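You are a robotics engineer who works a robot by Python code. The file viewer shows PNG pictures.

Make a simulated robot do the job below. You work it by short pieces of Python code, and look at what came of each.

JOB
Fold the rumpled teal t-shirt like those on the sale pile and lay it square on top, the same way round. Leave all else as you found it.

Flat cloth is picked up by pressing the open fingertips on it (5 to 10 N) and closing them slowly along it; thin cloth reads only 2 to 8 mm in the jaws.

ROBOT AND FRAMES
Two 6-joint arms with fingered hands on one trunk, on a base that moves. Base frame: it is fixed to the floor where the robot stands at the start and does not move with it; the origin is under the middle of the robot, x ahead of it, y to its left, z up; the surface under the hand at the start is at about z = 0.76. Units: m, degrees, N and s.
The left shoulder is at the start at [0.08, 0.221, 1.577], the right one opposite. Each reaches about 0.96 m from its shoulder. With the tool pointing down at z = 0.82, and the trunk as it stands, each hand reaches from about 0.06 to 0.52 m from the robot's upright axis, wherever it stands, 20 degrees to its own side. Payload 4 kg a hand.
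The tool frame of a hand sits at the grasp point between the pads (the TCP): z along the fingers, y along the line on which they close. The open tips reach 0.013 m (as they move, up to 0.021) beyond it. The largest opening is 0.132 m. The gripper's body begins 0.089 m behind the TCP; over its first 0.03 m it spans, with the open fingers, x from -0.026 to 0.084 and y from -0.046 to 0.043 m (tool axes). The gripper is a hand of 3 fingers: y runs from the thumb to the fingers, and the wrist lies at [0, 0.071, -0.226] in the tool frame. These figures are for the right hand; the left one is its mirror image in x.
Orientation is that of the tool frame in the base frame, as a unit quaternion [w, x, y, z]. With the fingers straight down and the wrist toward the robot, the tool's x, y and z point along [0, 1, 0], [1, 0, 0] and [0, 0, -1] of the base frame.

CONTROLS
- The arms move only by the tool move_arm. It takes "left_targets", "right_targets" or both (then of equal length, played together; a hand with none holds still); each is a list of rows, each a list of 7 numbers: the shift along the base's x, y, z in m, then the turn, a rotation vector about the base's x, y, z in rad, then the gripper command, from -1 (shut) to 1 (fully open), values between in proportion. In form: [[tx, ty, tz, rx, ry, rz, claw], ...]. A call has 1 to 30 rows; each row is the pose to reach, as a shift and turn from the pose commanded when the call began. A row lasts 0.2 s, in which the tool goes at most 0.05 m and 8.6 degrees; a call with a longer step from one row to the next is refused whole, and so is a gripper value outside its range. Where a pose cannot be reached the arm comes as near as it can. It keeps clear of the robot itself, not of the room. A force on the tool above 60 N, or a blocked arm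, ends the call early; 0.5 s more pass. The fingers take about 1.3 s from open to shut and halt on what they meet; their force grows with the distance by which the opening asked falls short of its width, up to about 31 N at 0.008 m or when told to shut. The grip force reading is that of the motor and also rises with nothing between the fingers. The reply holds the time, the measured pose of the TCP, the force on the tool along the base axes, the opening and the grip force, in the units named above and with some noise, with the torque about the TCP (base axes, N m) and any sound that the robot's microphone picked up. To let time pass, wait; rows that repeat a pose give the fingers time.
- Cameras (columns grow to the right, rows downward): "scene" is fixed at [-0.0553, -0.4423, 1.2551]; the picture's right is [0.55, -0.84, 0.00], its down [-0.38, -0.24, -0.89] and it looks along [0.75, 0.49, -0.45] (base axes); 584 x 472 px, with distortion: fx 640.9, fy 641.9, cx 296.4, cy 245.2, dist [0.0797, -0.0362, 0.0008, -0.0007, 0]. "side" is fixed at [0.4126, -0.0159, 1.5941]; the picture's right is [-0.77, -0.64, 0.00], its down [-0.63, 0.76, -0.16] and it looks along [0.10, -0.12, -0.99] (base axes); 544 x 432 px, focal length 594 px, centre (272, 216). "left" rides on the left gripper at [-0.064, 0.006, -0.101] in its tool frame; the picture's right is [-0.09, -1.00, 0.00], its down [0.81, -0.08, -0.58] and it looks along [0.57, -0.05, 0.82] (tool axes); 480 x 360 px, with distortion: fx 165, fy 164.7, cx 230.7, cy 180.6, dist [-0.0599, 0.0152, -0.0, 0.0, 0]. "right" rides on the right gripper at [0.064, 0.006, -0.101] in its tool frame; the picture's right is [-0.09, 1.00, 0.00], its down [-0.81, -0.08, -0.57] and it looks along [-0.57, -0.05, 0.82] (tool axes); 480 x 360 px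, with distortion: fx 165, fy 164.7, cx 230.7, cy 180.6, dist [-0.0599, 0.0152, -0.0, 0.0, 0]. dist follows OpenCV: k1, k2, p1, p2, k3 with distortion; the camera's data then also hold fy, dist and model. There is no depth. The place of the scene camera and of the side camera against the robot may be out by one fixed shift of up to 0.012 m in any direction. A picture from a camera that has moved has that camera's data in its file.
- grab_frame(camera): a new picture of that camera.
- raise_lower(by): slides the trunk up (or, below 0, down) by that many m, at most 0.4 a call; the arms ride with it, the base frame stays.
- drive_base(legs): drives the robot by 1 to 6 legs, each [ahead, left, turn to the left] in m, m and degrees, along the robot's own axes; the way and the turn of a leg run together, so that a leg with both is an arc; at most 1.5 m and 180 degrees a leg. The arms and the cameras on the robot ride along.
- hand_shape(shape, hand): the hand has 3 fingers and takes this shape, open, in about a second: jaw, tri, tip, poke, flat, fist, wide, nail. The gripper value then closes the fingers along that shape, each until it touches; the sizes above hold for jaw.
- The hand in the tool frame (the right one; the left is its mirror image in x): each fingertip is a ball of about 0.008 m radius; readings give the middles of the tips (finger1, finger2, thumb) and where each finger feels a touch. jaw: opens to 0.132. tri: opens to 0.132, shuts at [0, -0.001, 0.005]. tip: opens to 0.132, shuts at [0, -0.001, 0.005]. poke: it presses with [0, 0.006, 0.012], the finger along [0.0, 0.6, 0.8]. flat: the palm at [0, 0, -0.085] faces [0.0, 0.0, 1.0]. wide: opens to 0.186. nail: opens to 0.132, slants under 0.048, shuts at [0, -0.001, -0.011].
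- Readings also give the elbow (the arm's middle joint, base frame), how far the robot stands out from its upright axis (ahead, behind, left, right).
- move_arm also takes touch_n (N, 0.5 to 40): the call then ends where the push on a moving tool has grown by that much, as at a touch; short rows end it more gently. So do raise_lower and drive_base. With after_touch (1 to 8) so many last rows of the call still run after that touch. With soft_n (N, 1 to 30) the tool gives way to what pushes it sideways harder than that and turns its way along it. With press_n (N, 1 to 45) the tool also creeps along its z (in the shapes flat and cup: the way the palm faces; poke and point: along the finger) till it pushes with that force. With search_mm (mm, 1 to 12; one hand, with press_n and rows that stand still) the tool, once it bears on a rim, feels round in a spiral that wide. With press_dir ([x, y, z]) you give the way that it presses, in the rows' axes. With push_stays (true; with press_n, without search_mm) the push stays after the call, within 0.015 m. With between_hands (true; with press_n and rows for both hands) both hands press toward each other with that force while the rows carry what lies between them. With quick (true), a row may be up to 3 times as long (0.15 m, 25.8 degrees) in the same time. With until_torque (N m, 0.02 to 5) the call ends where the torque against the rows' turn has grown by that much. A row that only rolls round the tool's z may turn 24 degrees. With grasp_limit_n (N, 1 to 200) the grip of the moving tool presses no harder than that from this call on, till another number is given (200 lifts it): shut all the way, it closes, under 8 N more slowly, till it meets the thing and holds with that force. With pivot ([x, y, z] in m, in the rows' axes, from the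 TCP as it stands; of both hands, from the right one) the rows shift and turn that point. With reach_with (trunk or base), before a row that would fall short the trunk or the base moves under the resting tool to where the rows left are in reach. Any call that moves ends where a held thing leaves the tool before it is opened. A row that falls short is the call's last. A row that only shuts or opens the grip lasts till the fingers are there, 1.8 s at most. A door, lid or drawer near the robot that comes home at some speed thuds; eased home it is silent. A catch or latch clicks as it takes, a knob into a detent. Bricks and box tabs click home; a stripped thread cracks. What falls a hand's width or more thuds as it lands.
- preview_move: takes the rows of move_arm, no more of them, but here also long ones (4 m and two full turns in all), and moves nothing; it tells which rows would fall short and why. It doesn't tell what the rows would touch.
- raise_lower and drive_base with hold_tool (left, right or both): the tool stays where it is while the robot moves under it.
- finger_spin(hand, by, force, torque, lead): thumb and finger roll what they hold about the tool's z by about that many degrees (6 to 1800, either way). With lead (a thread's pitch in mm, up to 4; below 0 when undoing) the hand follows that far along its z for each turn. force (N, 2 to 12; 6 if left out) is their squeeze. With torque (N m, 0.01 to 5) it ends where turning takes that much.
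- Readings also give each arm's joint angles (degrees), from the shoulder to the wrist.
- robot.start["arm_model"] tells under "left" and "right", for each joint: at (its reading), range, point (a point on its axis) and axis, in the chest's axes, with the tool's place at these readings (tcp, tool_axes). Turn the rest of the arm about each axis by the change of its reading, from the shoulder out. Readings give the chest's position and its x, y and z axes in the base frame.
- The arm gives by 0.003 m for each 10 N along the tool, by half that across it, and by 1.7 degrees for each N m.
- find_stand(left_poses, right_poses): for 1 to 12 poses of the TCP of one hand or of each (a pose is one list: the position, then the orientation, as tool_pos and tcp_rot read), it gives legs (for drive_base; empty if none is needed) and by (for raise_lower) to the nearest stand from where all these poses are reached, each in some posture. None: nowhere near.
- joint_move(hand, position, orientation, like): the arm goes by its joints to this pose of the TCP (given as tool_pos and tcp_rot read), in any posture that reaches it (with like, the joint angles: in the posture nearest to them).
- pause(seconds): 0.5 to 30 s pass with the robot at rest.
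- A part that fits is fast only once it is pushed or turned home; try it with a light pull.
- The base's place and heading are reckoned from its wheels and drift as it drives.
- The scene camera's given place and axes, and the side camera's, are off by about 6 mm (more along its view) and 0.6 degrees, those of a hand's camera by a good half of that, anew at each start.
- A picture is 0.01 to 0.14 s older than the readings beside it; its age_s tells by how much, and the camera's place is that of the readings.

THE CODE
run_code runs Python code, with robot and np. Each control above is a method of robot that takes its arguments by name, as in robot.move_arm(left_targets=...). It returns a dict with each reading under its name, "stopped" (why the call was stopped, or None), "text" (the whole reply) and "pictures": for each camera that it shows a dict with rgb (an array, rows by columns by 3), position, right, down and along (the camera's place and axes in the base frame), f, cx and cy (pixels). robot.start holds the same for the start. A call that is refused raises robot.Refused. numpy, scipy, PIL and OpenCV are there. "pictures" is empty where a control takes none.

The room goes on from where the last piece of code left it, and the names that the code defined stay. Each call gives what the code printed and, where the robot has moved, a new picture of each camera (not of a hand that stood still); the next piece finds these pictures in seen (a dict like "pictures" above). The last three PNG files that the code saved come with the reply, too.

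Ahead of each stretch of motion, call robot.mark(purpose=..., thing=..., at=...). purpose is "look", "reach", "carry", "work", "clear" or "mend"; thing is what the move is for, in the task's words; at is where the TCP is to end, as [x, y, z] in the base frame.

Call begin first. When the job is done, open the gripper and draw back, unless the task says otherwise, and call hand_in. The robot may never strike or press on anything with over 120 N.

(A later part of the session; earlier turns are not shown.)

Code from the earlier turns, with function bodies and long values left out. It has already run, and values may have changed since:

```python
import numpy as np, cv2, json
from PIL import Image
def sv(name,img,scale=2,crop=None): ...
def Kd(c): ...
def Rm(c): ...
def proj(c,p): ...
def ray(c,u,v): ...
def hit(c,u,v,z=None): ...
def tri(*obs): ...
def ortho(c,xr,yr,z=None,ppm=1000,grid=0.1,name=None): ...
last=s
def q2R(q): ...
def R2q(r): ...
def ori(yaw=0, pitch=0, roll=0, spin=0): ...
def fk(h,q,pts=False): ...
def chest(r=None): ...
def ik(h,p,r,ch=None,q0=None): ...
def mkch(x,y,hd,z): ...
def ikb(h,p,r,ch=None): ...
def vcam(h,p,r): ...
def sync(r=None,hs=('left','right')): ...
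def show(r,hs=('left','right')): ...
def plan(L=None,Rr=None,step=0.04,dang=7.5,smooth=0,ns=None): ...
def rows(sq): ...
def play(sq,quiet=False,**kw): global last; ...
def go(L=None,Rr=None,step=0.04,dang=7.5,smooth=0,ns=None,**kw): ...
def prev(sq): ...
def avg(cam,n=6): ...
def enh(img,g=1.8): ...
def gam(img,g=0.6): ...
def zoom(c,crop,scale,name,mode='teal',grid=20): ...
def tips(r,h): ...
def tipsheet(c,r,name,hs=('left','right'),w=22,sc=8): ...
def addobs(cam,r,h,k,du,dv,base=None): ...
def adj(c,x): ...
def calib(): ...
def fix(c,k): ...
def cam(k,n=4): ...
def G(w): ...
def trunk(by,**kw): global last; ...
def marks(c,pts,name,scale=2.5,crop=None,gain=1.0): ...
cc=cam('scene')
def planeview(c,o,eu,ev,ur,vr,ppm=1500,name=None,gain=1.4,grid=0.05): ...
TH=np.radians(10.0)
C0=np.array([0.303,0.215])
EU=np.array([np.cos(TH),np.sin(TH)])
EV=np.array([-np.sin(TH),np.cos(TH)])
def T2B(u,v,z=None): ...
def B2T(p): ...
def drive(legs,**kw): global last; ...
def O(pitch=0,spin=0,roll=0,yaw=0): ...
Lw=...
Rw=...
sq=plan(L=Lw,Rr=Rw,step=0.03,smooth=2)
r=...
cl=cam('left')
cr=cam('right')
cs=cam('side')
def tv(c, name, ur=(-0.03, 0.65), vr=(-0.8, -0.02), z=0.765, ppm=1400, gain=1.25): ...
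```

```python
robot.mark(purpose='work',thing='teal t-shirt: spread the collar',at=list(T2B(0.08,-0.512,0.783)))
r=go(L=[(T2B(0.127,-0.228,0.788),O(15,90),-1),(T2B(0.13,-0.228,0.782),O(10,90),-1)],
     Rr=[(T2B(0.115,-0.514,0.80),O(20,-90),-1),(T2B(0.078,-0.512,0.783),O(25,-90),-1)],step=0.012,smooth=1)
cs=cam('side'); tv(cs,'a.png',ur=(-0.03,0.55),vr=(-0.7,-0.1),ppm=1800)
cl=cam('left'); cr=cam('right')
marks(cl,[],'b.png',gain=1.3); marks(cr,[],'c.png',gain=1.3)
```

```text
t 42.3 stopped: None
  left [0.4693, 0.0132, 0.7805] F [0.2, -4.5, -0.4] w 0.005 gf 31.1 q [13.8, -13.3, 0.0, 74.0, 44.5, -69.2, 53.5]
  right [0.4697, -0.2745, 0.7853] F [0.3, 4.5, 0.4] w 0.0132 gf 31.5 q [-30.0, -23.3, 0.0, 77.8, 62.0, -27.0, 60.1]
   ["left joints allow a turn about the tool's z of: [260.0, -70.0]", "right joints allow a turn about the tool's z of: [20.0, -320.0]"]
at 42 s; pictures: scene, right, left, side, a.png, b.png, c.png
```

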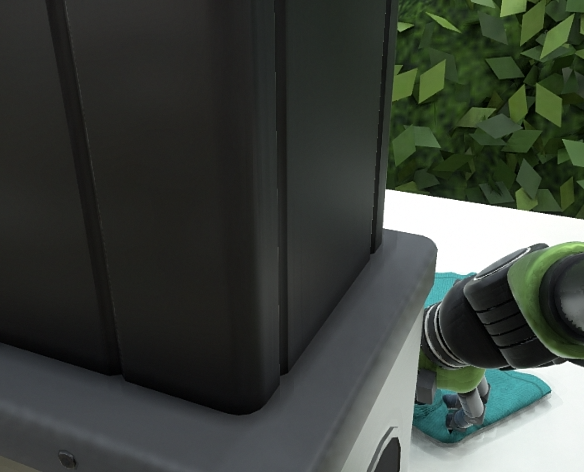

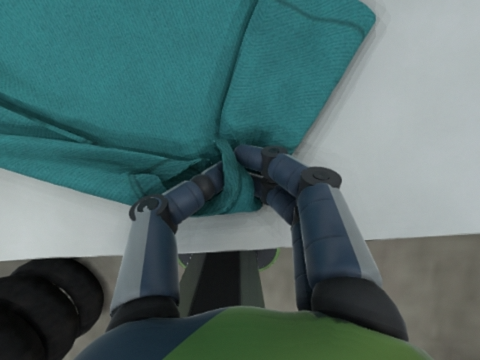

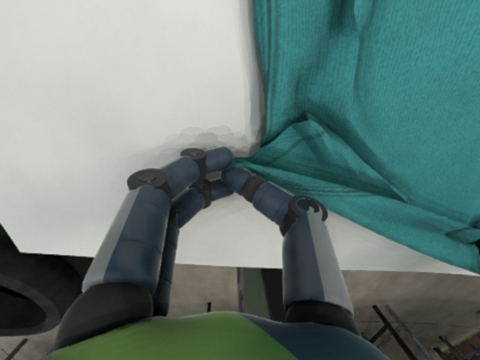

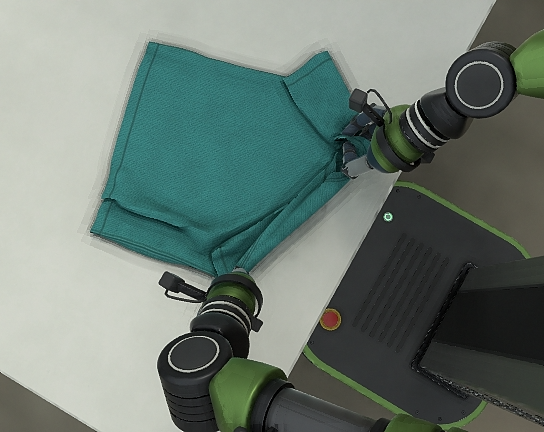

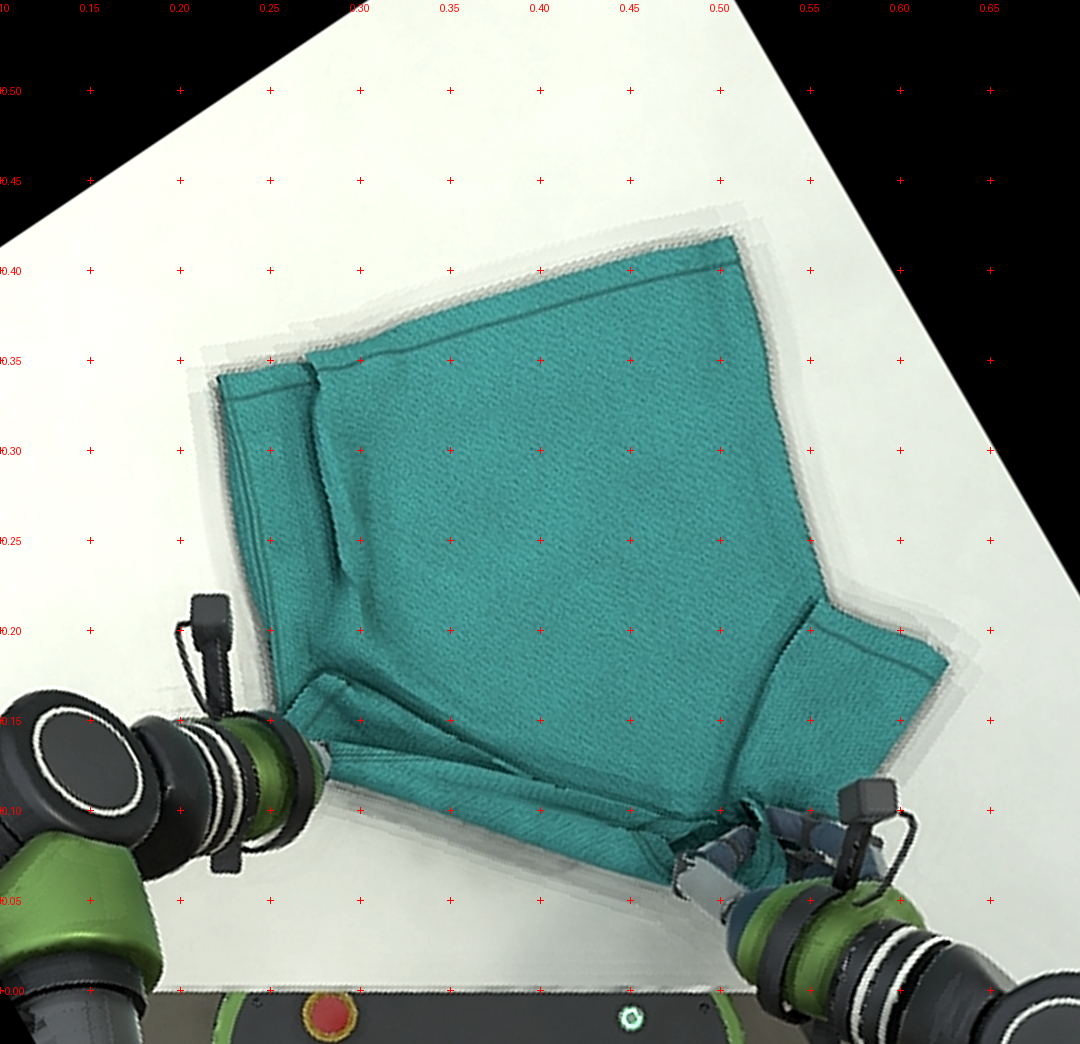

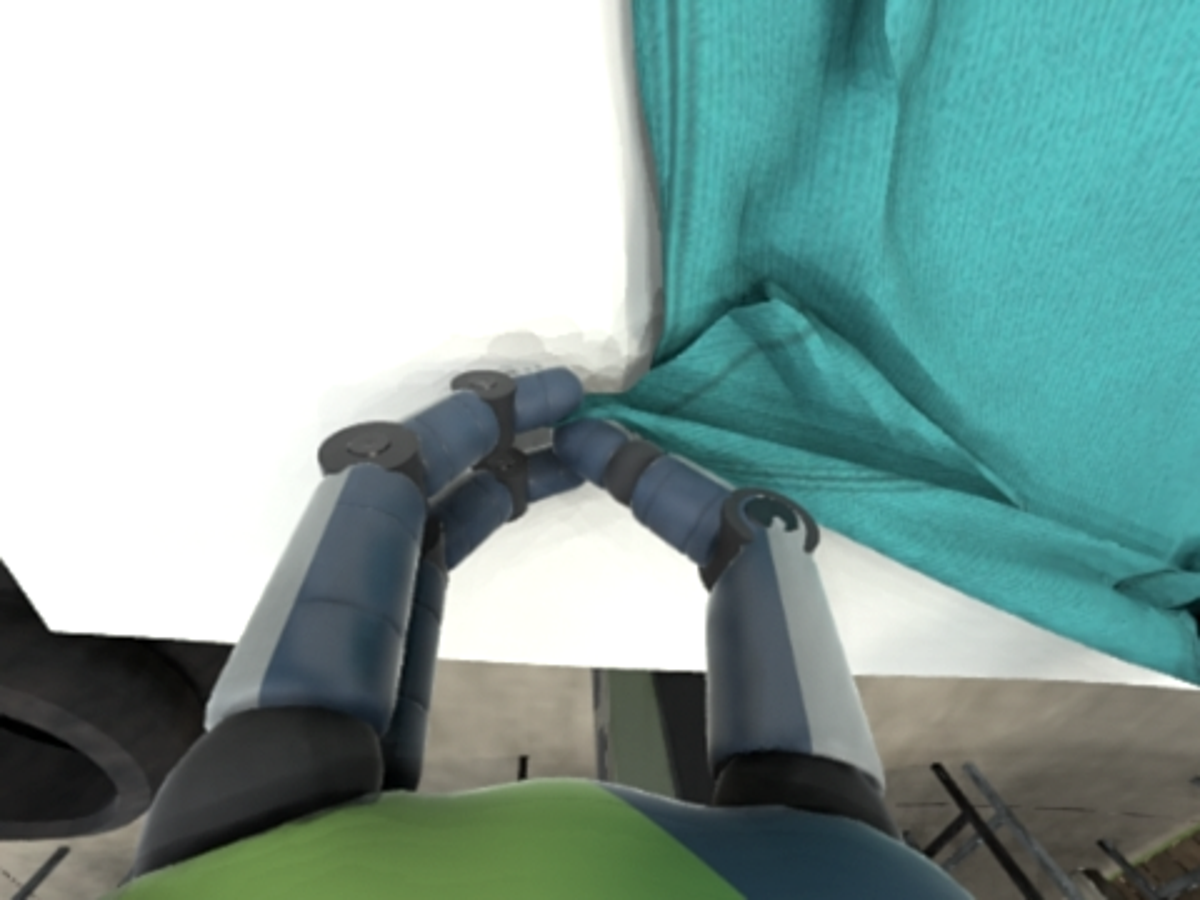

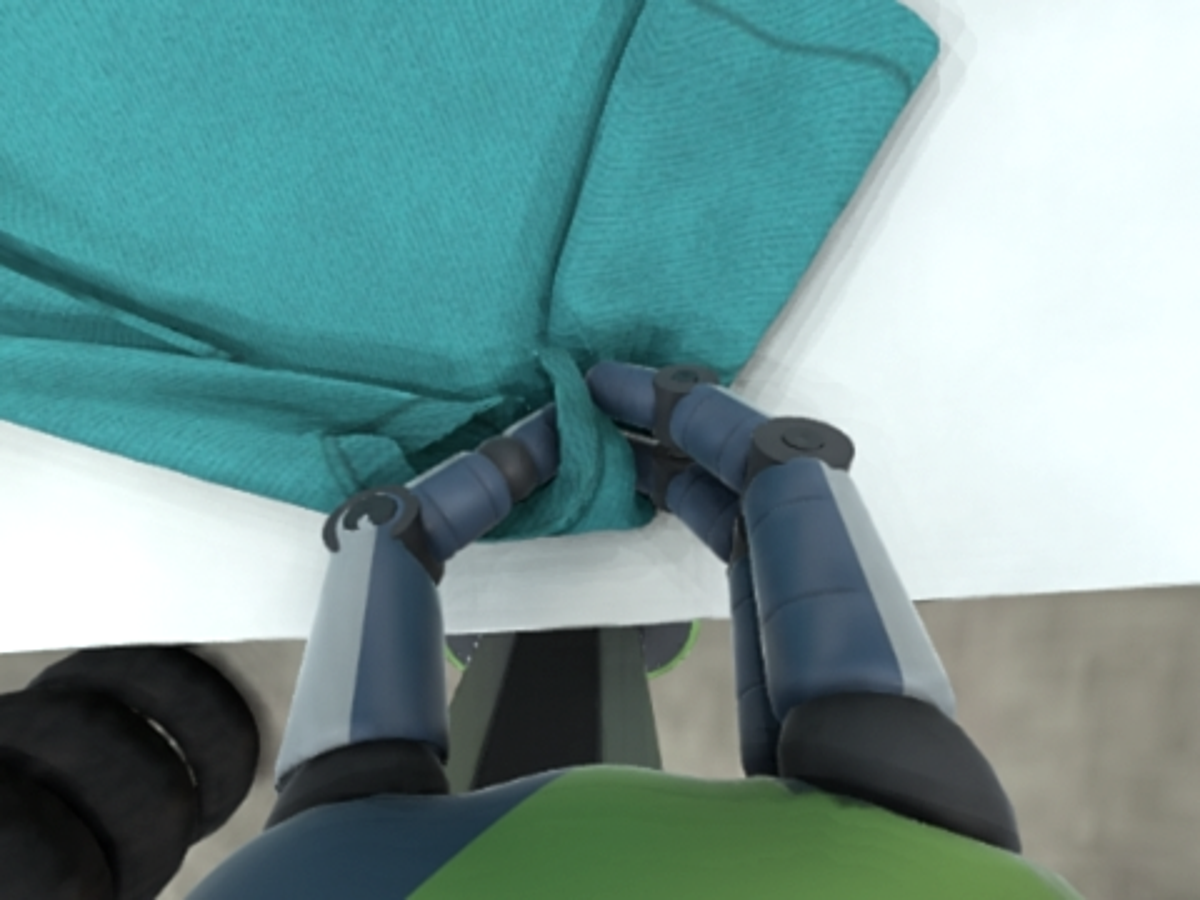

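```python
robot.mark(purpose='clear',thing='teal t-shirt',at=list(T2B(0.07,-0.56,0.92)))
r=go(L=[(None,None,G(0.035)),(T2B(0.12,-0.22,0.83),O(10,90),G(0.04)),(T2B(0.09,-0.19,0.92),O(15,90),G(0.05))],
     Rr=[(None,None,G(0.04)),(T2B(0.062,-0.515,0.83),O(22,-90),G(0.045)),(T2B(0.05,-0.55,0.92),O(20,-90),G(0.05))],step=0.03,ns=[4,3,3])
cs=cam('side'); tv(cs,'a.png',ur=(-0.03,0.5),vr=(-0.7,-0.15),ppm=2000)
cl=cam('left'); cr=cam('right')
marks(cl,[],'b.png',gain=1.3); marks(cr,[],'c.png',gain=1.3)
```

```text
[left off by 0.0321]
  [right off by 0.0258]
t 47.6 stopped: None
  left [0.4354, 0.0359, 0.8907] F [-0.1, 0.1, 0.2] w 0.0465 gf 0.0 q [24.7, -25.3, 0.0, 102.5, 41.2, -86.1, 54.8]
  right [0.4529, -0.3081, 0.8967] F [-0.1, 0.0, -1.4] w 0.0491 gf 0.1 q [-19.3, -35.9, 0.0, 107.4, 44.4, -48.4, 77.5]
   ["left hand out of reach, approached as far as the arm can: row 10 (row 10: the arm would meet the robot's body; short by 0.006 m and 0.0 degrees)", "left joints allow a turn about the tool's z of: [250.0, 0.0]", "right joints allow a turn about the tool's z of: [30.0, -300.0]"]
at 48 s; pictures: scene, right, left, side, a.png, b.png, c.png
```

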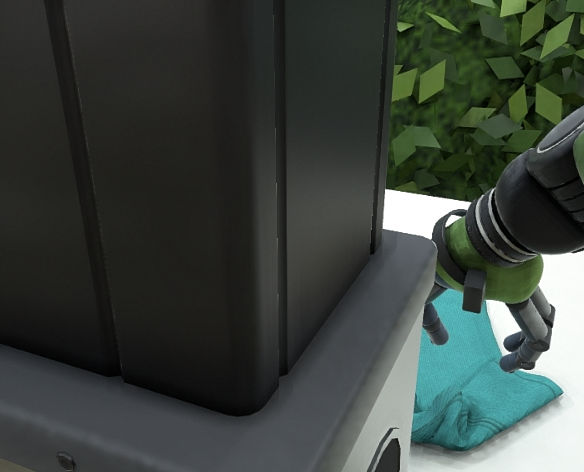

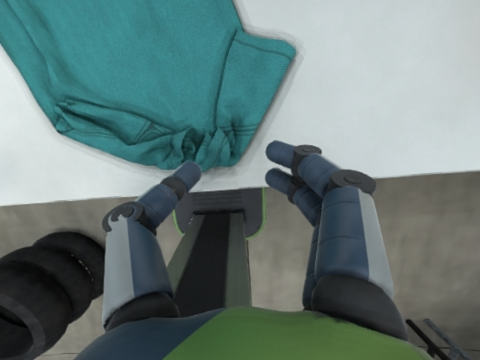

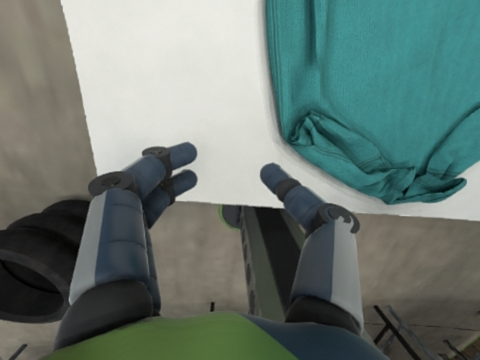

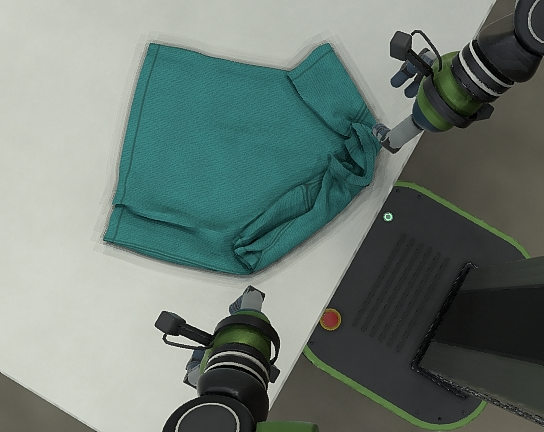

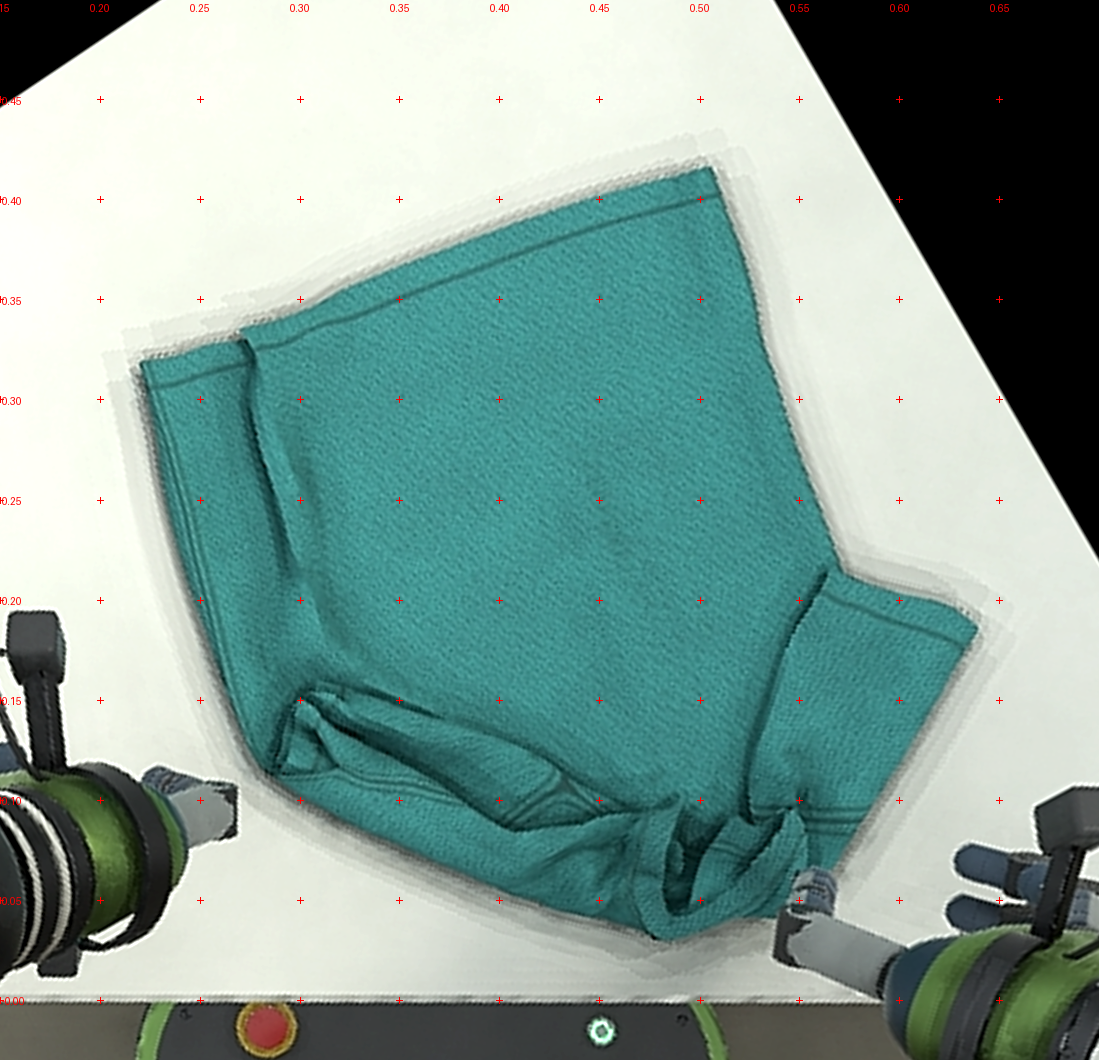

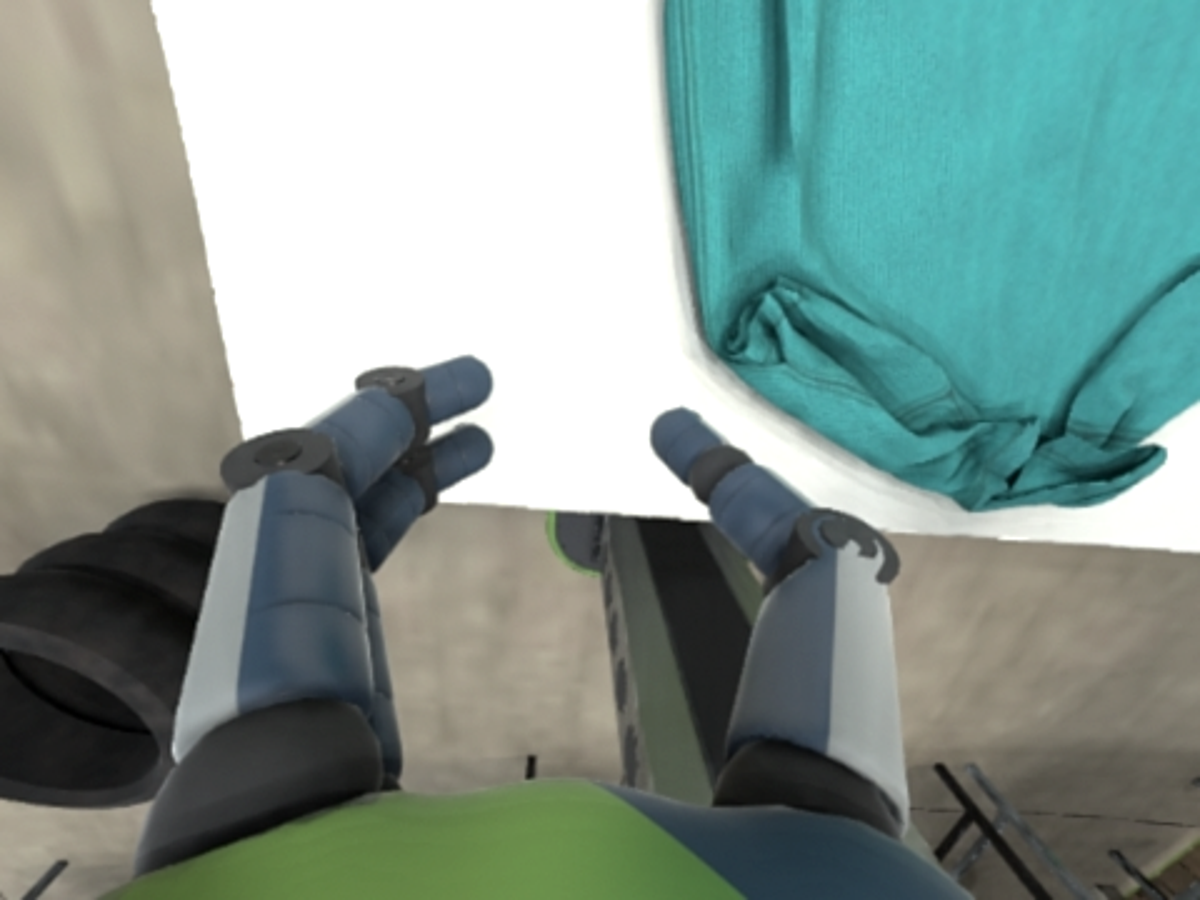

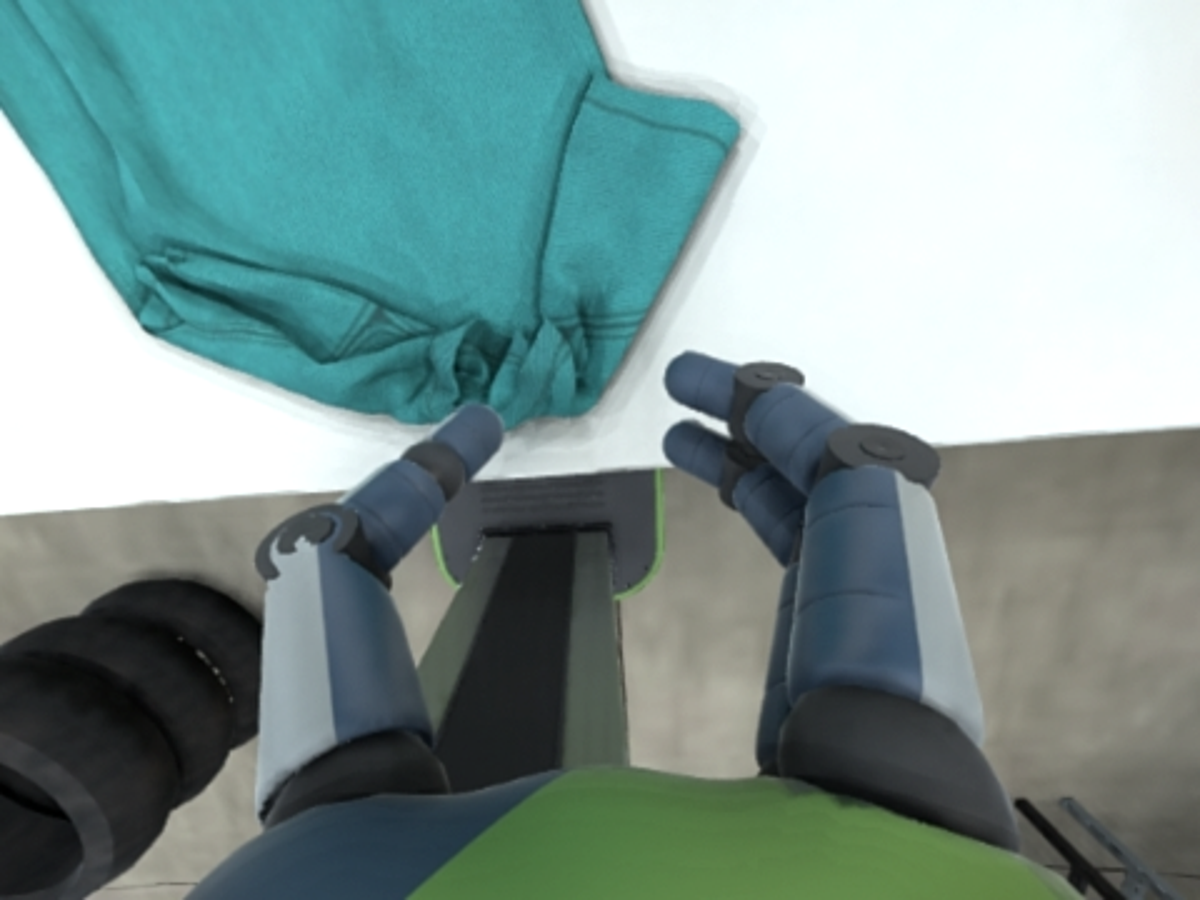

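```python
a=tipsheet(cs,last,'a.png')
A=[np.array(planeview(c,T2B(0,0,0.775),np.r_[-EV,0],np.r_[EU,0],(0.26,0.66),(0.0,0.22),ppm=3400,gain=1.6)) for c in (cs,cr)]
Image.fromarray(np.vstack(A)).save('b.png')
planeview(cl,T2B(0,0,0.775),np.r_[-EV,0],np.r_[EU,0],(0.26,0.66),(0.0,0.22),ppm=3400,gain=1.6,name='c.png')
print(cs['position'],cl['position'],cr['position'],B2T(cs['position']),B2T(cl['position']),B2T(cr['position']))
```

```text
[ 0.41475143 -0.01811747  1.6015241 ] [0.472  0.0492 1.0043] [ 0.4784 -0.3115  1.0133] [ 0.06957325 -0.24898132] [ 0.13764164 -0.19262767] [ 0.08130951 -0.54895917]
at 48 s; pictures: a.png, b.png, c.png
```

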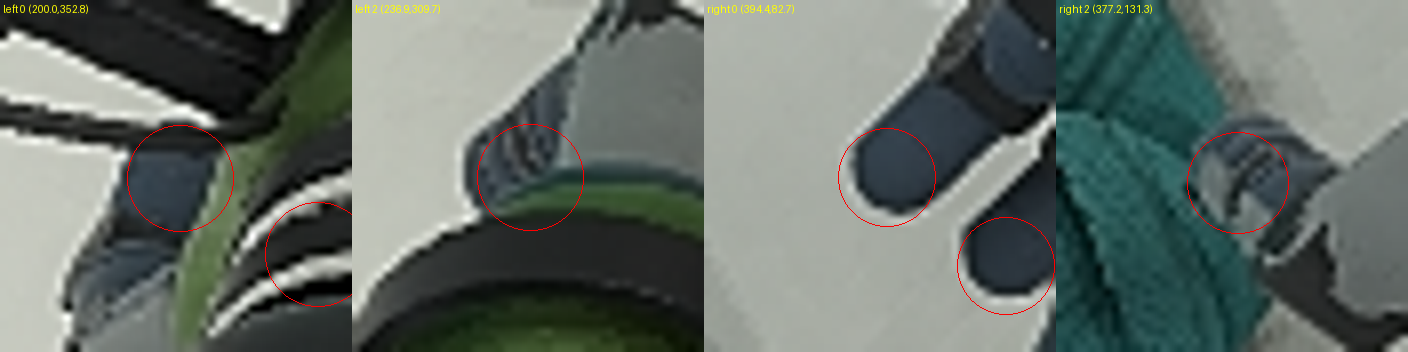

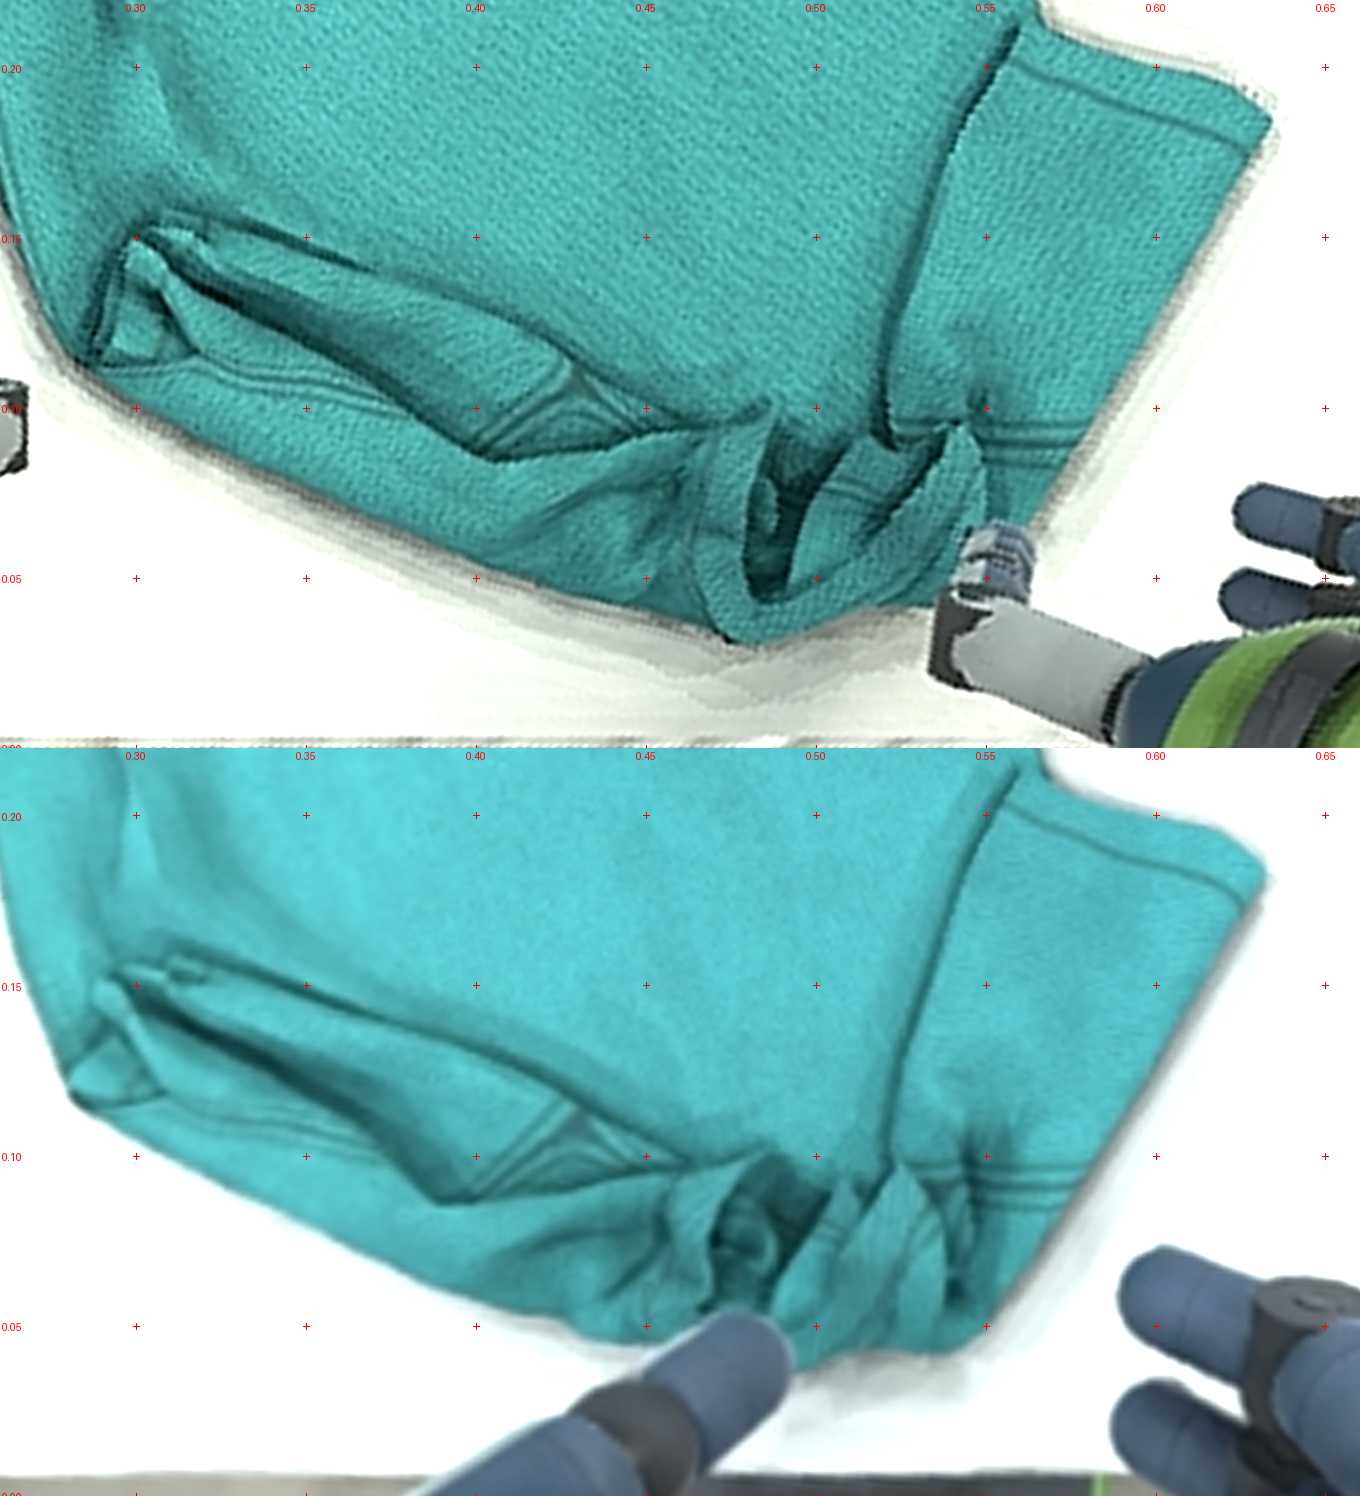

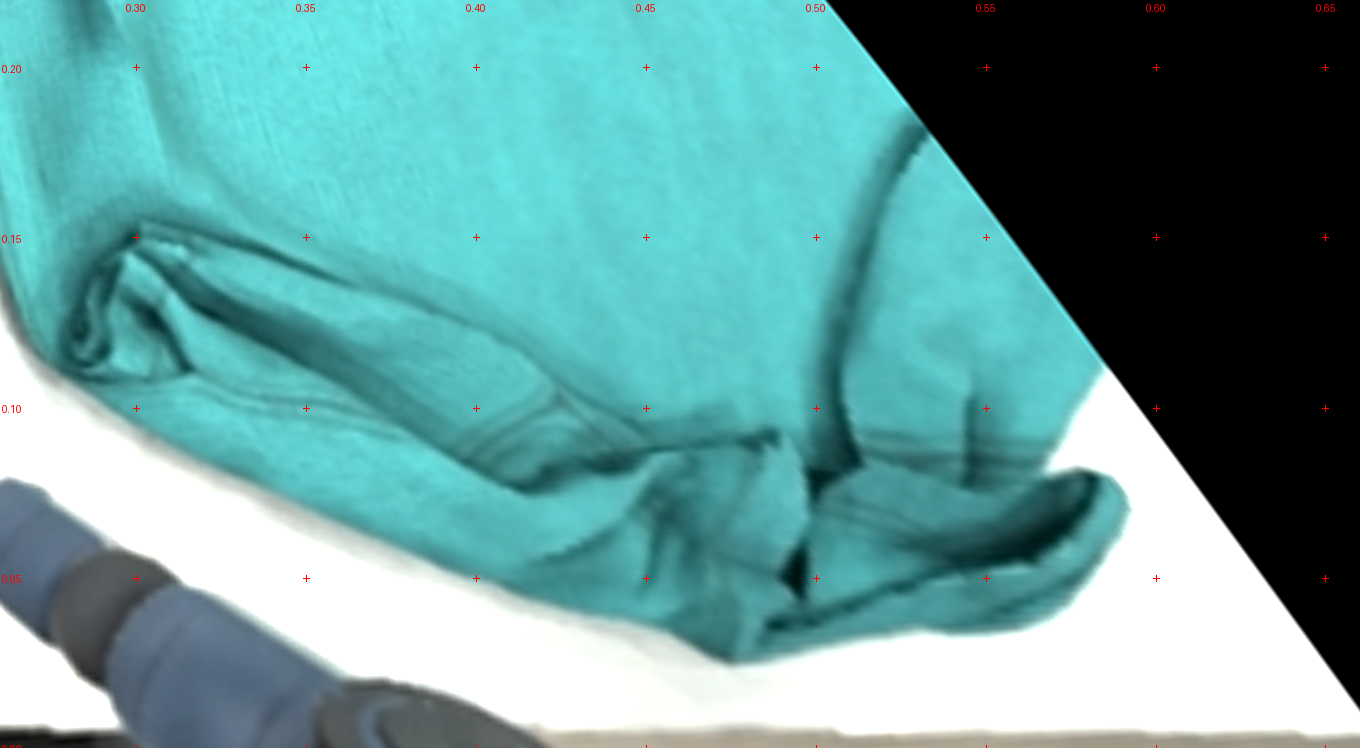

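```python
def test(Lp,Rp):
    sq={}
    if Lp: sq['left']=[(np.array(p),r,0) for p,r in Lp]
    if Rp: sq['right']=[(np.array(p),r,0) for p,r in Rp]
    t=robot.preview_move(**rows(sq))['text']
    return ' | '.join(l for l in t.split('\n') if 'fingertips' not in l)[:420]
def hemposes(uc,vc,z,al,pitch,half=0.15):
    es=np.array([np.sin(np.radians(al)),-np.cos(np.radians(al))]); c=np.array([uc,vc])
    pl=T2B(*(c-half*es),z); pr=T2B(*(c+half*es),z)
    return (pl,O(pitch,90+al)),(pr,O(pitch,-90+al))
for al,uc,vc in ((30,0.15,-0.52),(30,0.2,-0.52),(45,0.2,-0.56),(45,0.25,-0.56),(60,0.25,-0.6),(60,0.3,-0.6)):
    for pt in (30,50):
        a0,b0=hemposes(0.38,-0.42,1.15,al,pt); a,b=hemposes(uc,vc,1.19,al,pt)
        print(al,uc,vc,pt,test([a0,a],[b0,b]))
```

```text
30 0.15 -0.52 30 left hand would fall short: row 1, 2 (row 1: the arm would meet the robot's body; short by 0.339 m and 34.0 degrees; no clear posture reaches the last pose from here; it does with the base 0.071 m ahead and 0.071 to the left; it does with the tool turned by [13.0, -2.0, 7.0] degrees about the base axes; with reach_with the robot looks for a place from which the rows are in reach) | right hand would fall short: row 2 
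30 0.15 -0.52 50 left hand would fall short: row 1, 2 (row 1: the arm would meet the robot's body; short by 0.342 m and 47.0 degrees; another posture of the arm reaches the last pose; with reach_with the robot looks for a place from which the rows are in reach)
30 0.2 -0.52 30 left hand would fall short: row 1, 2 (row 1: the arm would meet the robot's body; short by 0.339 m and 34.0 degrees; no clear posture reaches the last pose from here; it does with the base 0.071 m ahead and 0.071 to the left; it does with the tool turned by [10.0, 9.0, 6.0] degrees about the base axes; with reach_with the robot looks for a place from which the rows are in reach) | right hand would fall short: row 2 (
30 0.2 -0.52 50 left hand would fall short: row 1, 2 (row 1: the arm would meet the robot's body; short by 0.342 m and 47.0 degrees; another posture of the arm reaches the last pose; with reach_with the robot looks for a place from which the rows are in reach)
45 0.2 -0.56 30 left hand would fall short: row 1, 2 (row 1: the arm would meet the robot's body; short by 0.332 m and 48.0 degrees; another posture of the arm reaches the last pose; with reach_with the robot looks for a place from which the rows are in reach) | right hand would fall short: row 2 (row 2: joint 5 at its end (1 is at the shoulder); short by 0.151 m and 0.0 degrees; no clear posture reaches the last pose from here; it 
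45 0.2 -0.56 50 left hand would fall short: row 1, 2 (row 1: the arm would meet the robot's body; short by 0.332 m and 58.0 degrees; another posture of the arm reaches the last pose; with reach_with the robot looks for a place from which the rows are in reach)
45 0.25 -0.56 30 left hand would fall short: row 1, 2 (row 1: the arm would meet the robot's body; short by 0.332 m and 48.0 degrees; another posture of the arm reaches the last pose; with reach_with the robot looks for a place from which the rows are in reach) | right hand would fall short: row 2 (row 2: joint 5 at its end (1 is at the shoulder); short by 0.118 m and 0.0 degrees; no clear posture reaches the last pose from here; it 
45 0.25 -0.56 50 left hand would fall short: row 1, 2 (row 1: the arm would meet the robot's body; short by 0.332 m and 58.0 degrees; another posture of the arm reaches the last pose; with reach_with the robot looks for a place from which the rows are in reach)
60 0.25 -0.6 30 left hand would fall short: row 1, 2 (row 1: the arm would meet the robot's body; short by 0.333 m and 62.0 degrees; another posture of the arm reaches the last pose; with reach_with the robot looks for a place from which the rows are in reach) | right hand would fall short: row 2 (row 2: joint 5 at its end (1 is at the shoulder); short by 0.17 m and 0.0 degrees; no clear posture reaches the last pose from here; it d
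60 0.25 -0.6 50 left hand would fall short: row 1, 2 (row 1: the arm would meet the robot's body; short by 0.333 m and 69.0 degrees; another posture of the arm reaches the last pose; with reach_with the robot looks for a place from which the rows are in reach)
60 0.3 -0.6 30 left hand would fall short: row 1, 2 (row 1: the arm would meet the robot's body; short by 0.333 m and 62.0 degrees; another posture of the arm reaches the last pose; with reach_with the robot looks for a place from which the rows are in reach) | right hand would fall short: row 2 (row 2: joint 5 at its end (1 is at the shoulder); short by 0.14 m and 0.0 degrees; no clear posture reaches the last pose from here; it d
60 0.3 -0.6 50 left hand would fall short: row 1, 2 (row 1: the arm would meet the robot's body; short by 0.333 m and 69.0 degrees; another posture of the arm reaches the last pose; with reach_with the robot looks for a place from which the rows are in reach)
at 48 s; pictures: scene, side
```

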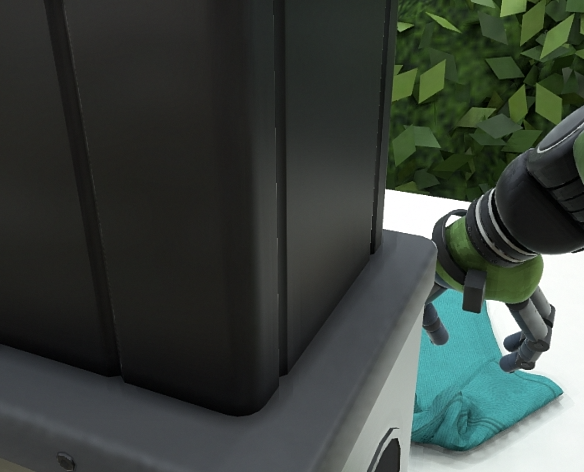

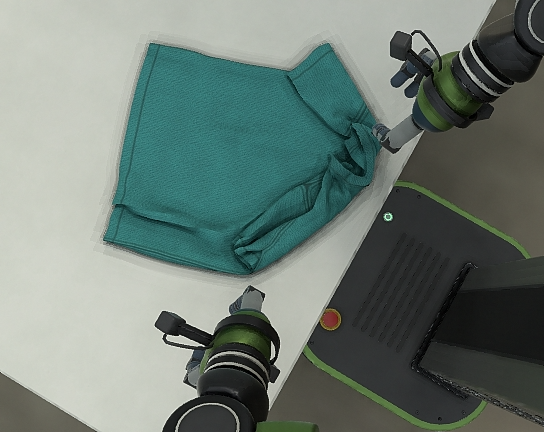

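```python
fL=(T2B(0.27,-0.22,0.89),O(15,95)); fR=(T2B(0.27,-0.55,0.90),O(20,-85))
import re
def test(Lp,Rp):
    sq={}
    if Lp: sq['left']=[(np.array(p),r,0) for p,r in Lp]
    if Rp: sq['right']=[(np.array(p),r,0) for p,r in Rp]
    t=robot.preview_move(**rows(sq))['text']
    return ' | '.join(re.sub(r'; (no clear|another|it does).*','',l) for l in t.split('\n') if 'fingertips' not in l)
for al,uc,vc in ((20,0.12,-0.5),(20,0.17,-0.5),(30,0.15,-0.52),(30,0.2,-0.52),(45,0.2,-0.56),(45,0.25,-0.56),(60,0.25,-0.6),(60,0.3,-0.6)):
    for pt in (45,60):
        a0,b0=hemposes(0.38,-0.42,1.15,20,pt); a,b=hemposes(uc,vc,1.19,al,pt)
        print(al,uc,vc,pt,test([fL,a0,a],[fR,b0,b]))
```

```text
20 0.12 -0.5 45 left hand would fall short: row 3 (row 3: joint 3 at its end (1 is at the shoulder); short by 0.078 m and 0.0 degrees | right hand would fall short: row 3 (row 3: joint 3 at its end (1 is at the shoulder); short by 0.011 m and 0.0 degrees
20 0.12 -0.5 60 left hand would fall short: row 3 (row 3: joint 6 at its end (1 is at the shoulder); short by 0.059 m and 0.0 degrees | right hand would fall short: row 3 (row 3: the arm would meet the robot's body; short by 0.029 m and 0.0 degrees
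20 0.17 -0.5 45 left hand would fall short: row 3 (row 3: joint 3 at its end (1 is at the shoulder); short by 0.033 m and 0.0 degrees
20 0.17 -0.5 60 left hand would fall short: row 3 (row 3: joint 6 at its end (1 is at the shoulder); short by 0.01 m and 0.0 degrees
30 0.15 -0.52 45 left hand would fall short: row 3 (row 3: joint 3, 6 at its end (1 is at the shoulder); short by 0.041 m and 2.0 degrees
30 0.15 -0.52 60 left hand would fall short: row 3 (row 3: joint 6 at its end (1 is at the shoulder); short by 0.088 m and 4.0 degrees
30 0.2 -0.52 45 every row is in reach
30 0.2 -0.52 60 left hand would fall short: row 3 (row 3: joint 6 at its end (1 is at the shoulder); short by 0.047 m and 2.0 degrees
45 0.2 -0.56 45 left hand would fall short: row 3 (row 3: joint 6 at its end (1 is at the shoulder); short by 0.092 m and 8.0 degrees
45 0.2 -0.56 60 left hand would fall short: row 3 (row 3: joint 6 at its end (1 is at the shoulder); short by 0.131 m and 12.0 degrees
45 0.25 -0.56 45 left hand would fall short: row 3 (row 3: joint 6 at its end (1 is at the shoulder); short by 0.059 m and 6.0 degrees
45 0.25 -0.56 60 left hand would fall short: row 3 (row 3: joint 6 at its end (1 is at the shoulder); short by 0.097 m and 10.0 degrees
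60 0.25 -0.6 45 left hand would fall short: row 3 (row 3: joint 6 at its end (1 is at the shoulder); short by 0.143 m and 18.0 degrees | right hand would fall short: row 3 (row 3: joint 5 at its end (1 is at the shoulder); short by 0.018 m and 5.0 degrees
60 0.25 -0.6 60 left hand would fall short: row 3 (row 3: joint 6 at its end (1 is at the shoulder); short by 0.176 m and 23.0 degrees
60 0.3 -0.6 45 left hand would fall short: row 3 (row 3: joint 6 at its end (1 is at the shoulder); short by 0.116 m and 16.0 degrees
60 0.3 -0.6 60 left hand would fall short: row 3 (row 3: joint 6 at its end (1 is at the shoulder); short by 0.149 m and 21.0 degrees
at 48 s; pictures: scene, side
```

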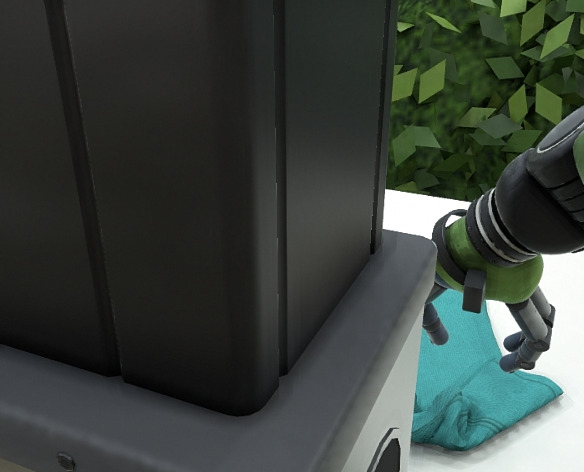

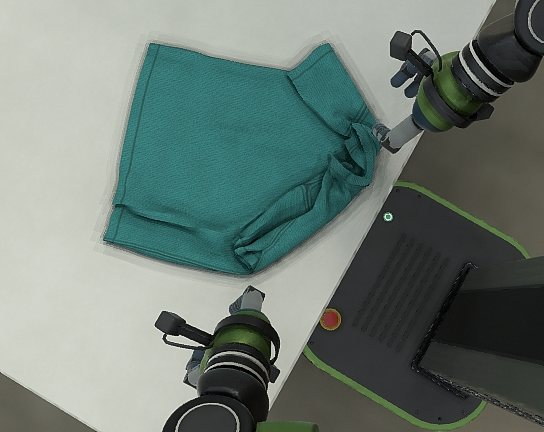

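```python
def mask_top(c,ur=(-0.03,0.65),vr=(-0.8,-0.02),z=0.764,ppm=2000):
    I=np.array(planeview(c,T2B(0,0,z),np.r_[-EV,0],np.r_[EU,0],(-vr[1],-vr[0]),ur,ppm=ppm,gain=1,grid=0)).astype(float)
    r_,g_,b_=I[...,0],I[...,1],I[...,2]
    m=((g_-r_>22)&(b_-r_>18)&(abs(g_-b_)<25)).astype(np.uint8)
    m=cv2.morphologyEx(m,cv2.MORPH_CLOSE,np.ones((7,7),np.uint8))
    cn=max(cv2.findContours(m,cv2.RETR_EXTERNAL,cv2.CHAIN_APPROX_NONE)[0],key=cv2.contourArea)
    f=lambda k: np.c_[ur[1]-k[:,0,1]/ppm,vr[1]-k[:,0,0]/ppm]
    return f(cn),f(cv2.approxPolyDP(cn,0.005*ppm,True))
cn,poly=mask_top(cs); print(poly.round(3))
def ax(al): a=np.radians(al); return np.array([np.cos(a),np.sin(a)]),np.array([np.sin(a),-np.cos(a)])
et,es=ax(15)
A=cn[np.argmax(cn@(et-es))]; B=cn[np.argmax(cn@(et+es))]; print(A,B)
gA=A-0.02*et+0.024*es; gB=B-0.02*et-0.024*es
sq=plan(L=[(T2B(0.2,-0.21,0.895),O(10,97),G(0.04)),(T2B(*gA,0.968),O(0,103),G(0.028))],Rr=[(T2B(0.2,-0.53,0.92),O(12,-84),G(0.04)),(T2B(*gB,0.968),O(0,-75),G(0.028))],smooth=2)
prev(sq)
ch=mkch(0.1645,-0.245,9.2,1.42)
print(ikb('left',T2B(*gA,0.77),O(0,103),ch),ikb('right',T2B(*gB,0.77),O(0,-75),ch))
```

```text
[[ 0.32  -0.222]
 [ 0.228 -0.238]
 [ 0.123 -0.276]
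 [ 0.09  -0.322]
 [ 0.046 -0.426]
 [ 0.03  -0.484]
 [ 0.042 -0.538]
 [ 0.064 -0.548]
 [ 0.068 -0.568]
 [ 0.184 -0.639]
 [ 0.198 -0.626]
 [ 0.216 -0.571]
 [ 0.418 -0.504]
 [ 0.374 -0.365]
 [ 0.337 -0.272]
 [ 0.33  -0.27 ]]
[ 0.3185 -0.22  ] [ 0.417 -0.505]
10 rows; every row is in reach
left fingertips at the last pose, as now bent (base frame): [[0.646, 0.058, 0.962], [0.623, 0.049, 0.962], [0.66, -0.006, 0.964]]
right fingertips at the last pose, as now bent (base frame): [[0.796, -0.221, 0.962], [0.774, -0.231, 0.962], [0.757, -0.166, 0.963]]
(array([  5.,   8.,   0.,  79.,  40., -82.,  95.]), 0.0) (array([-11.,  35.,   0.,  37.,  41., -80.,  74.]), 0.0)
at 48 s; pictures: scene, side
```

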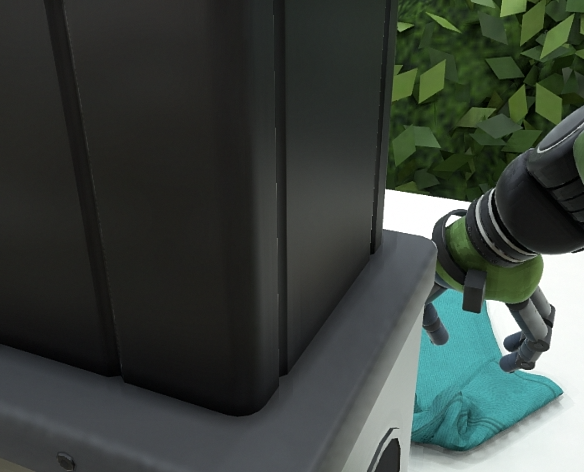

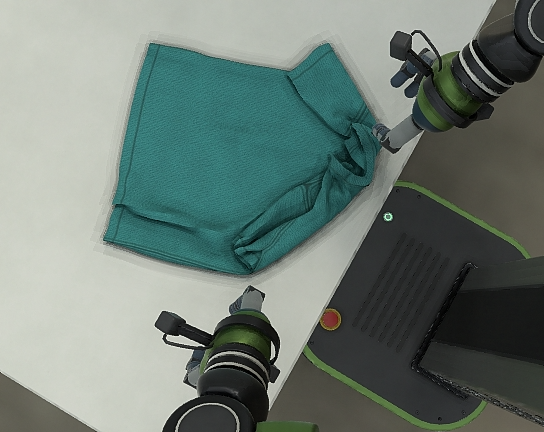

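```python
robot.mark(purpose='reach',thing='teal t-shirt hem corners',at=list(T2B(*gB,0.776)))
r=play(sq)
r=trunk(-0.158)
cl=cam('left'); cr=cam('right')
def tiptargets(g,spin,w,z=0.764):
    o=O(0,spin); d=w/2+0.0085
    return [T2B(*g,z)+o.apply([x,y,0]) for x,y in ((0.012,d),(-0.012,d),(0,-d))]
marks(cl,tiptargets(gA,103,0.028)+[T2B(*A,0.764)],'a.png',gain=1.3); marks(cr,tiptargets(gB,-75,0.028)+[T2B(*B,0.764)],'b.png',gain=1.3)
```

```text
t 50.9 stopped: None
  left [0.6486, 0.0248, 0.9681] F [-1.0, 0.5, -0.1] w 0.0286 gf 0.0 q [4.9, 6.6, 0.0, 87.4, 39.6, -87.2, 99.6]
  right [0.7728, -0.1969, 0.9682] F [-0.7, 0.0, -0.5] w 0.0281 gf 0.1 q [-10.6, 30.1, 0.0, 53.2, 39.8, -88.4, 81.9]
   ["left joints allow a turn about the tool's z of: [50.0, -60.0]", "right joints allow a turn about the tool's z of: [80.0, -50.0]"]
t 53.2 stopped: None
  left [0.6486, 0.0234, 0.8107] F [-0.2, 0.8, 0.0] w 0.0286 gf 0.0 q [4.8, 6.6, 0.0, 87.6, 39.6, -87.3, 99.8]
  right [0.7734, -0.1972, 0.8101] F [-0.2, 0.4, 0.6] w 0.0281 gf 0.1 q [-10.6, 30.1, 0.0, 53.5, 39.7, -88.5, 82.0]
chest [0.1681, -0.2455, 1.419]
at 53 s; pictures: scene, right, left, side, a.png, b.png
```

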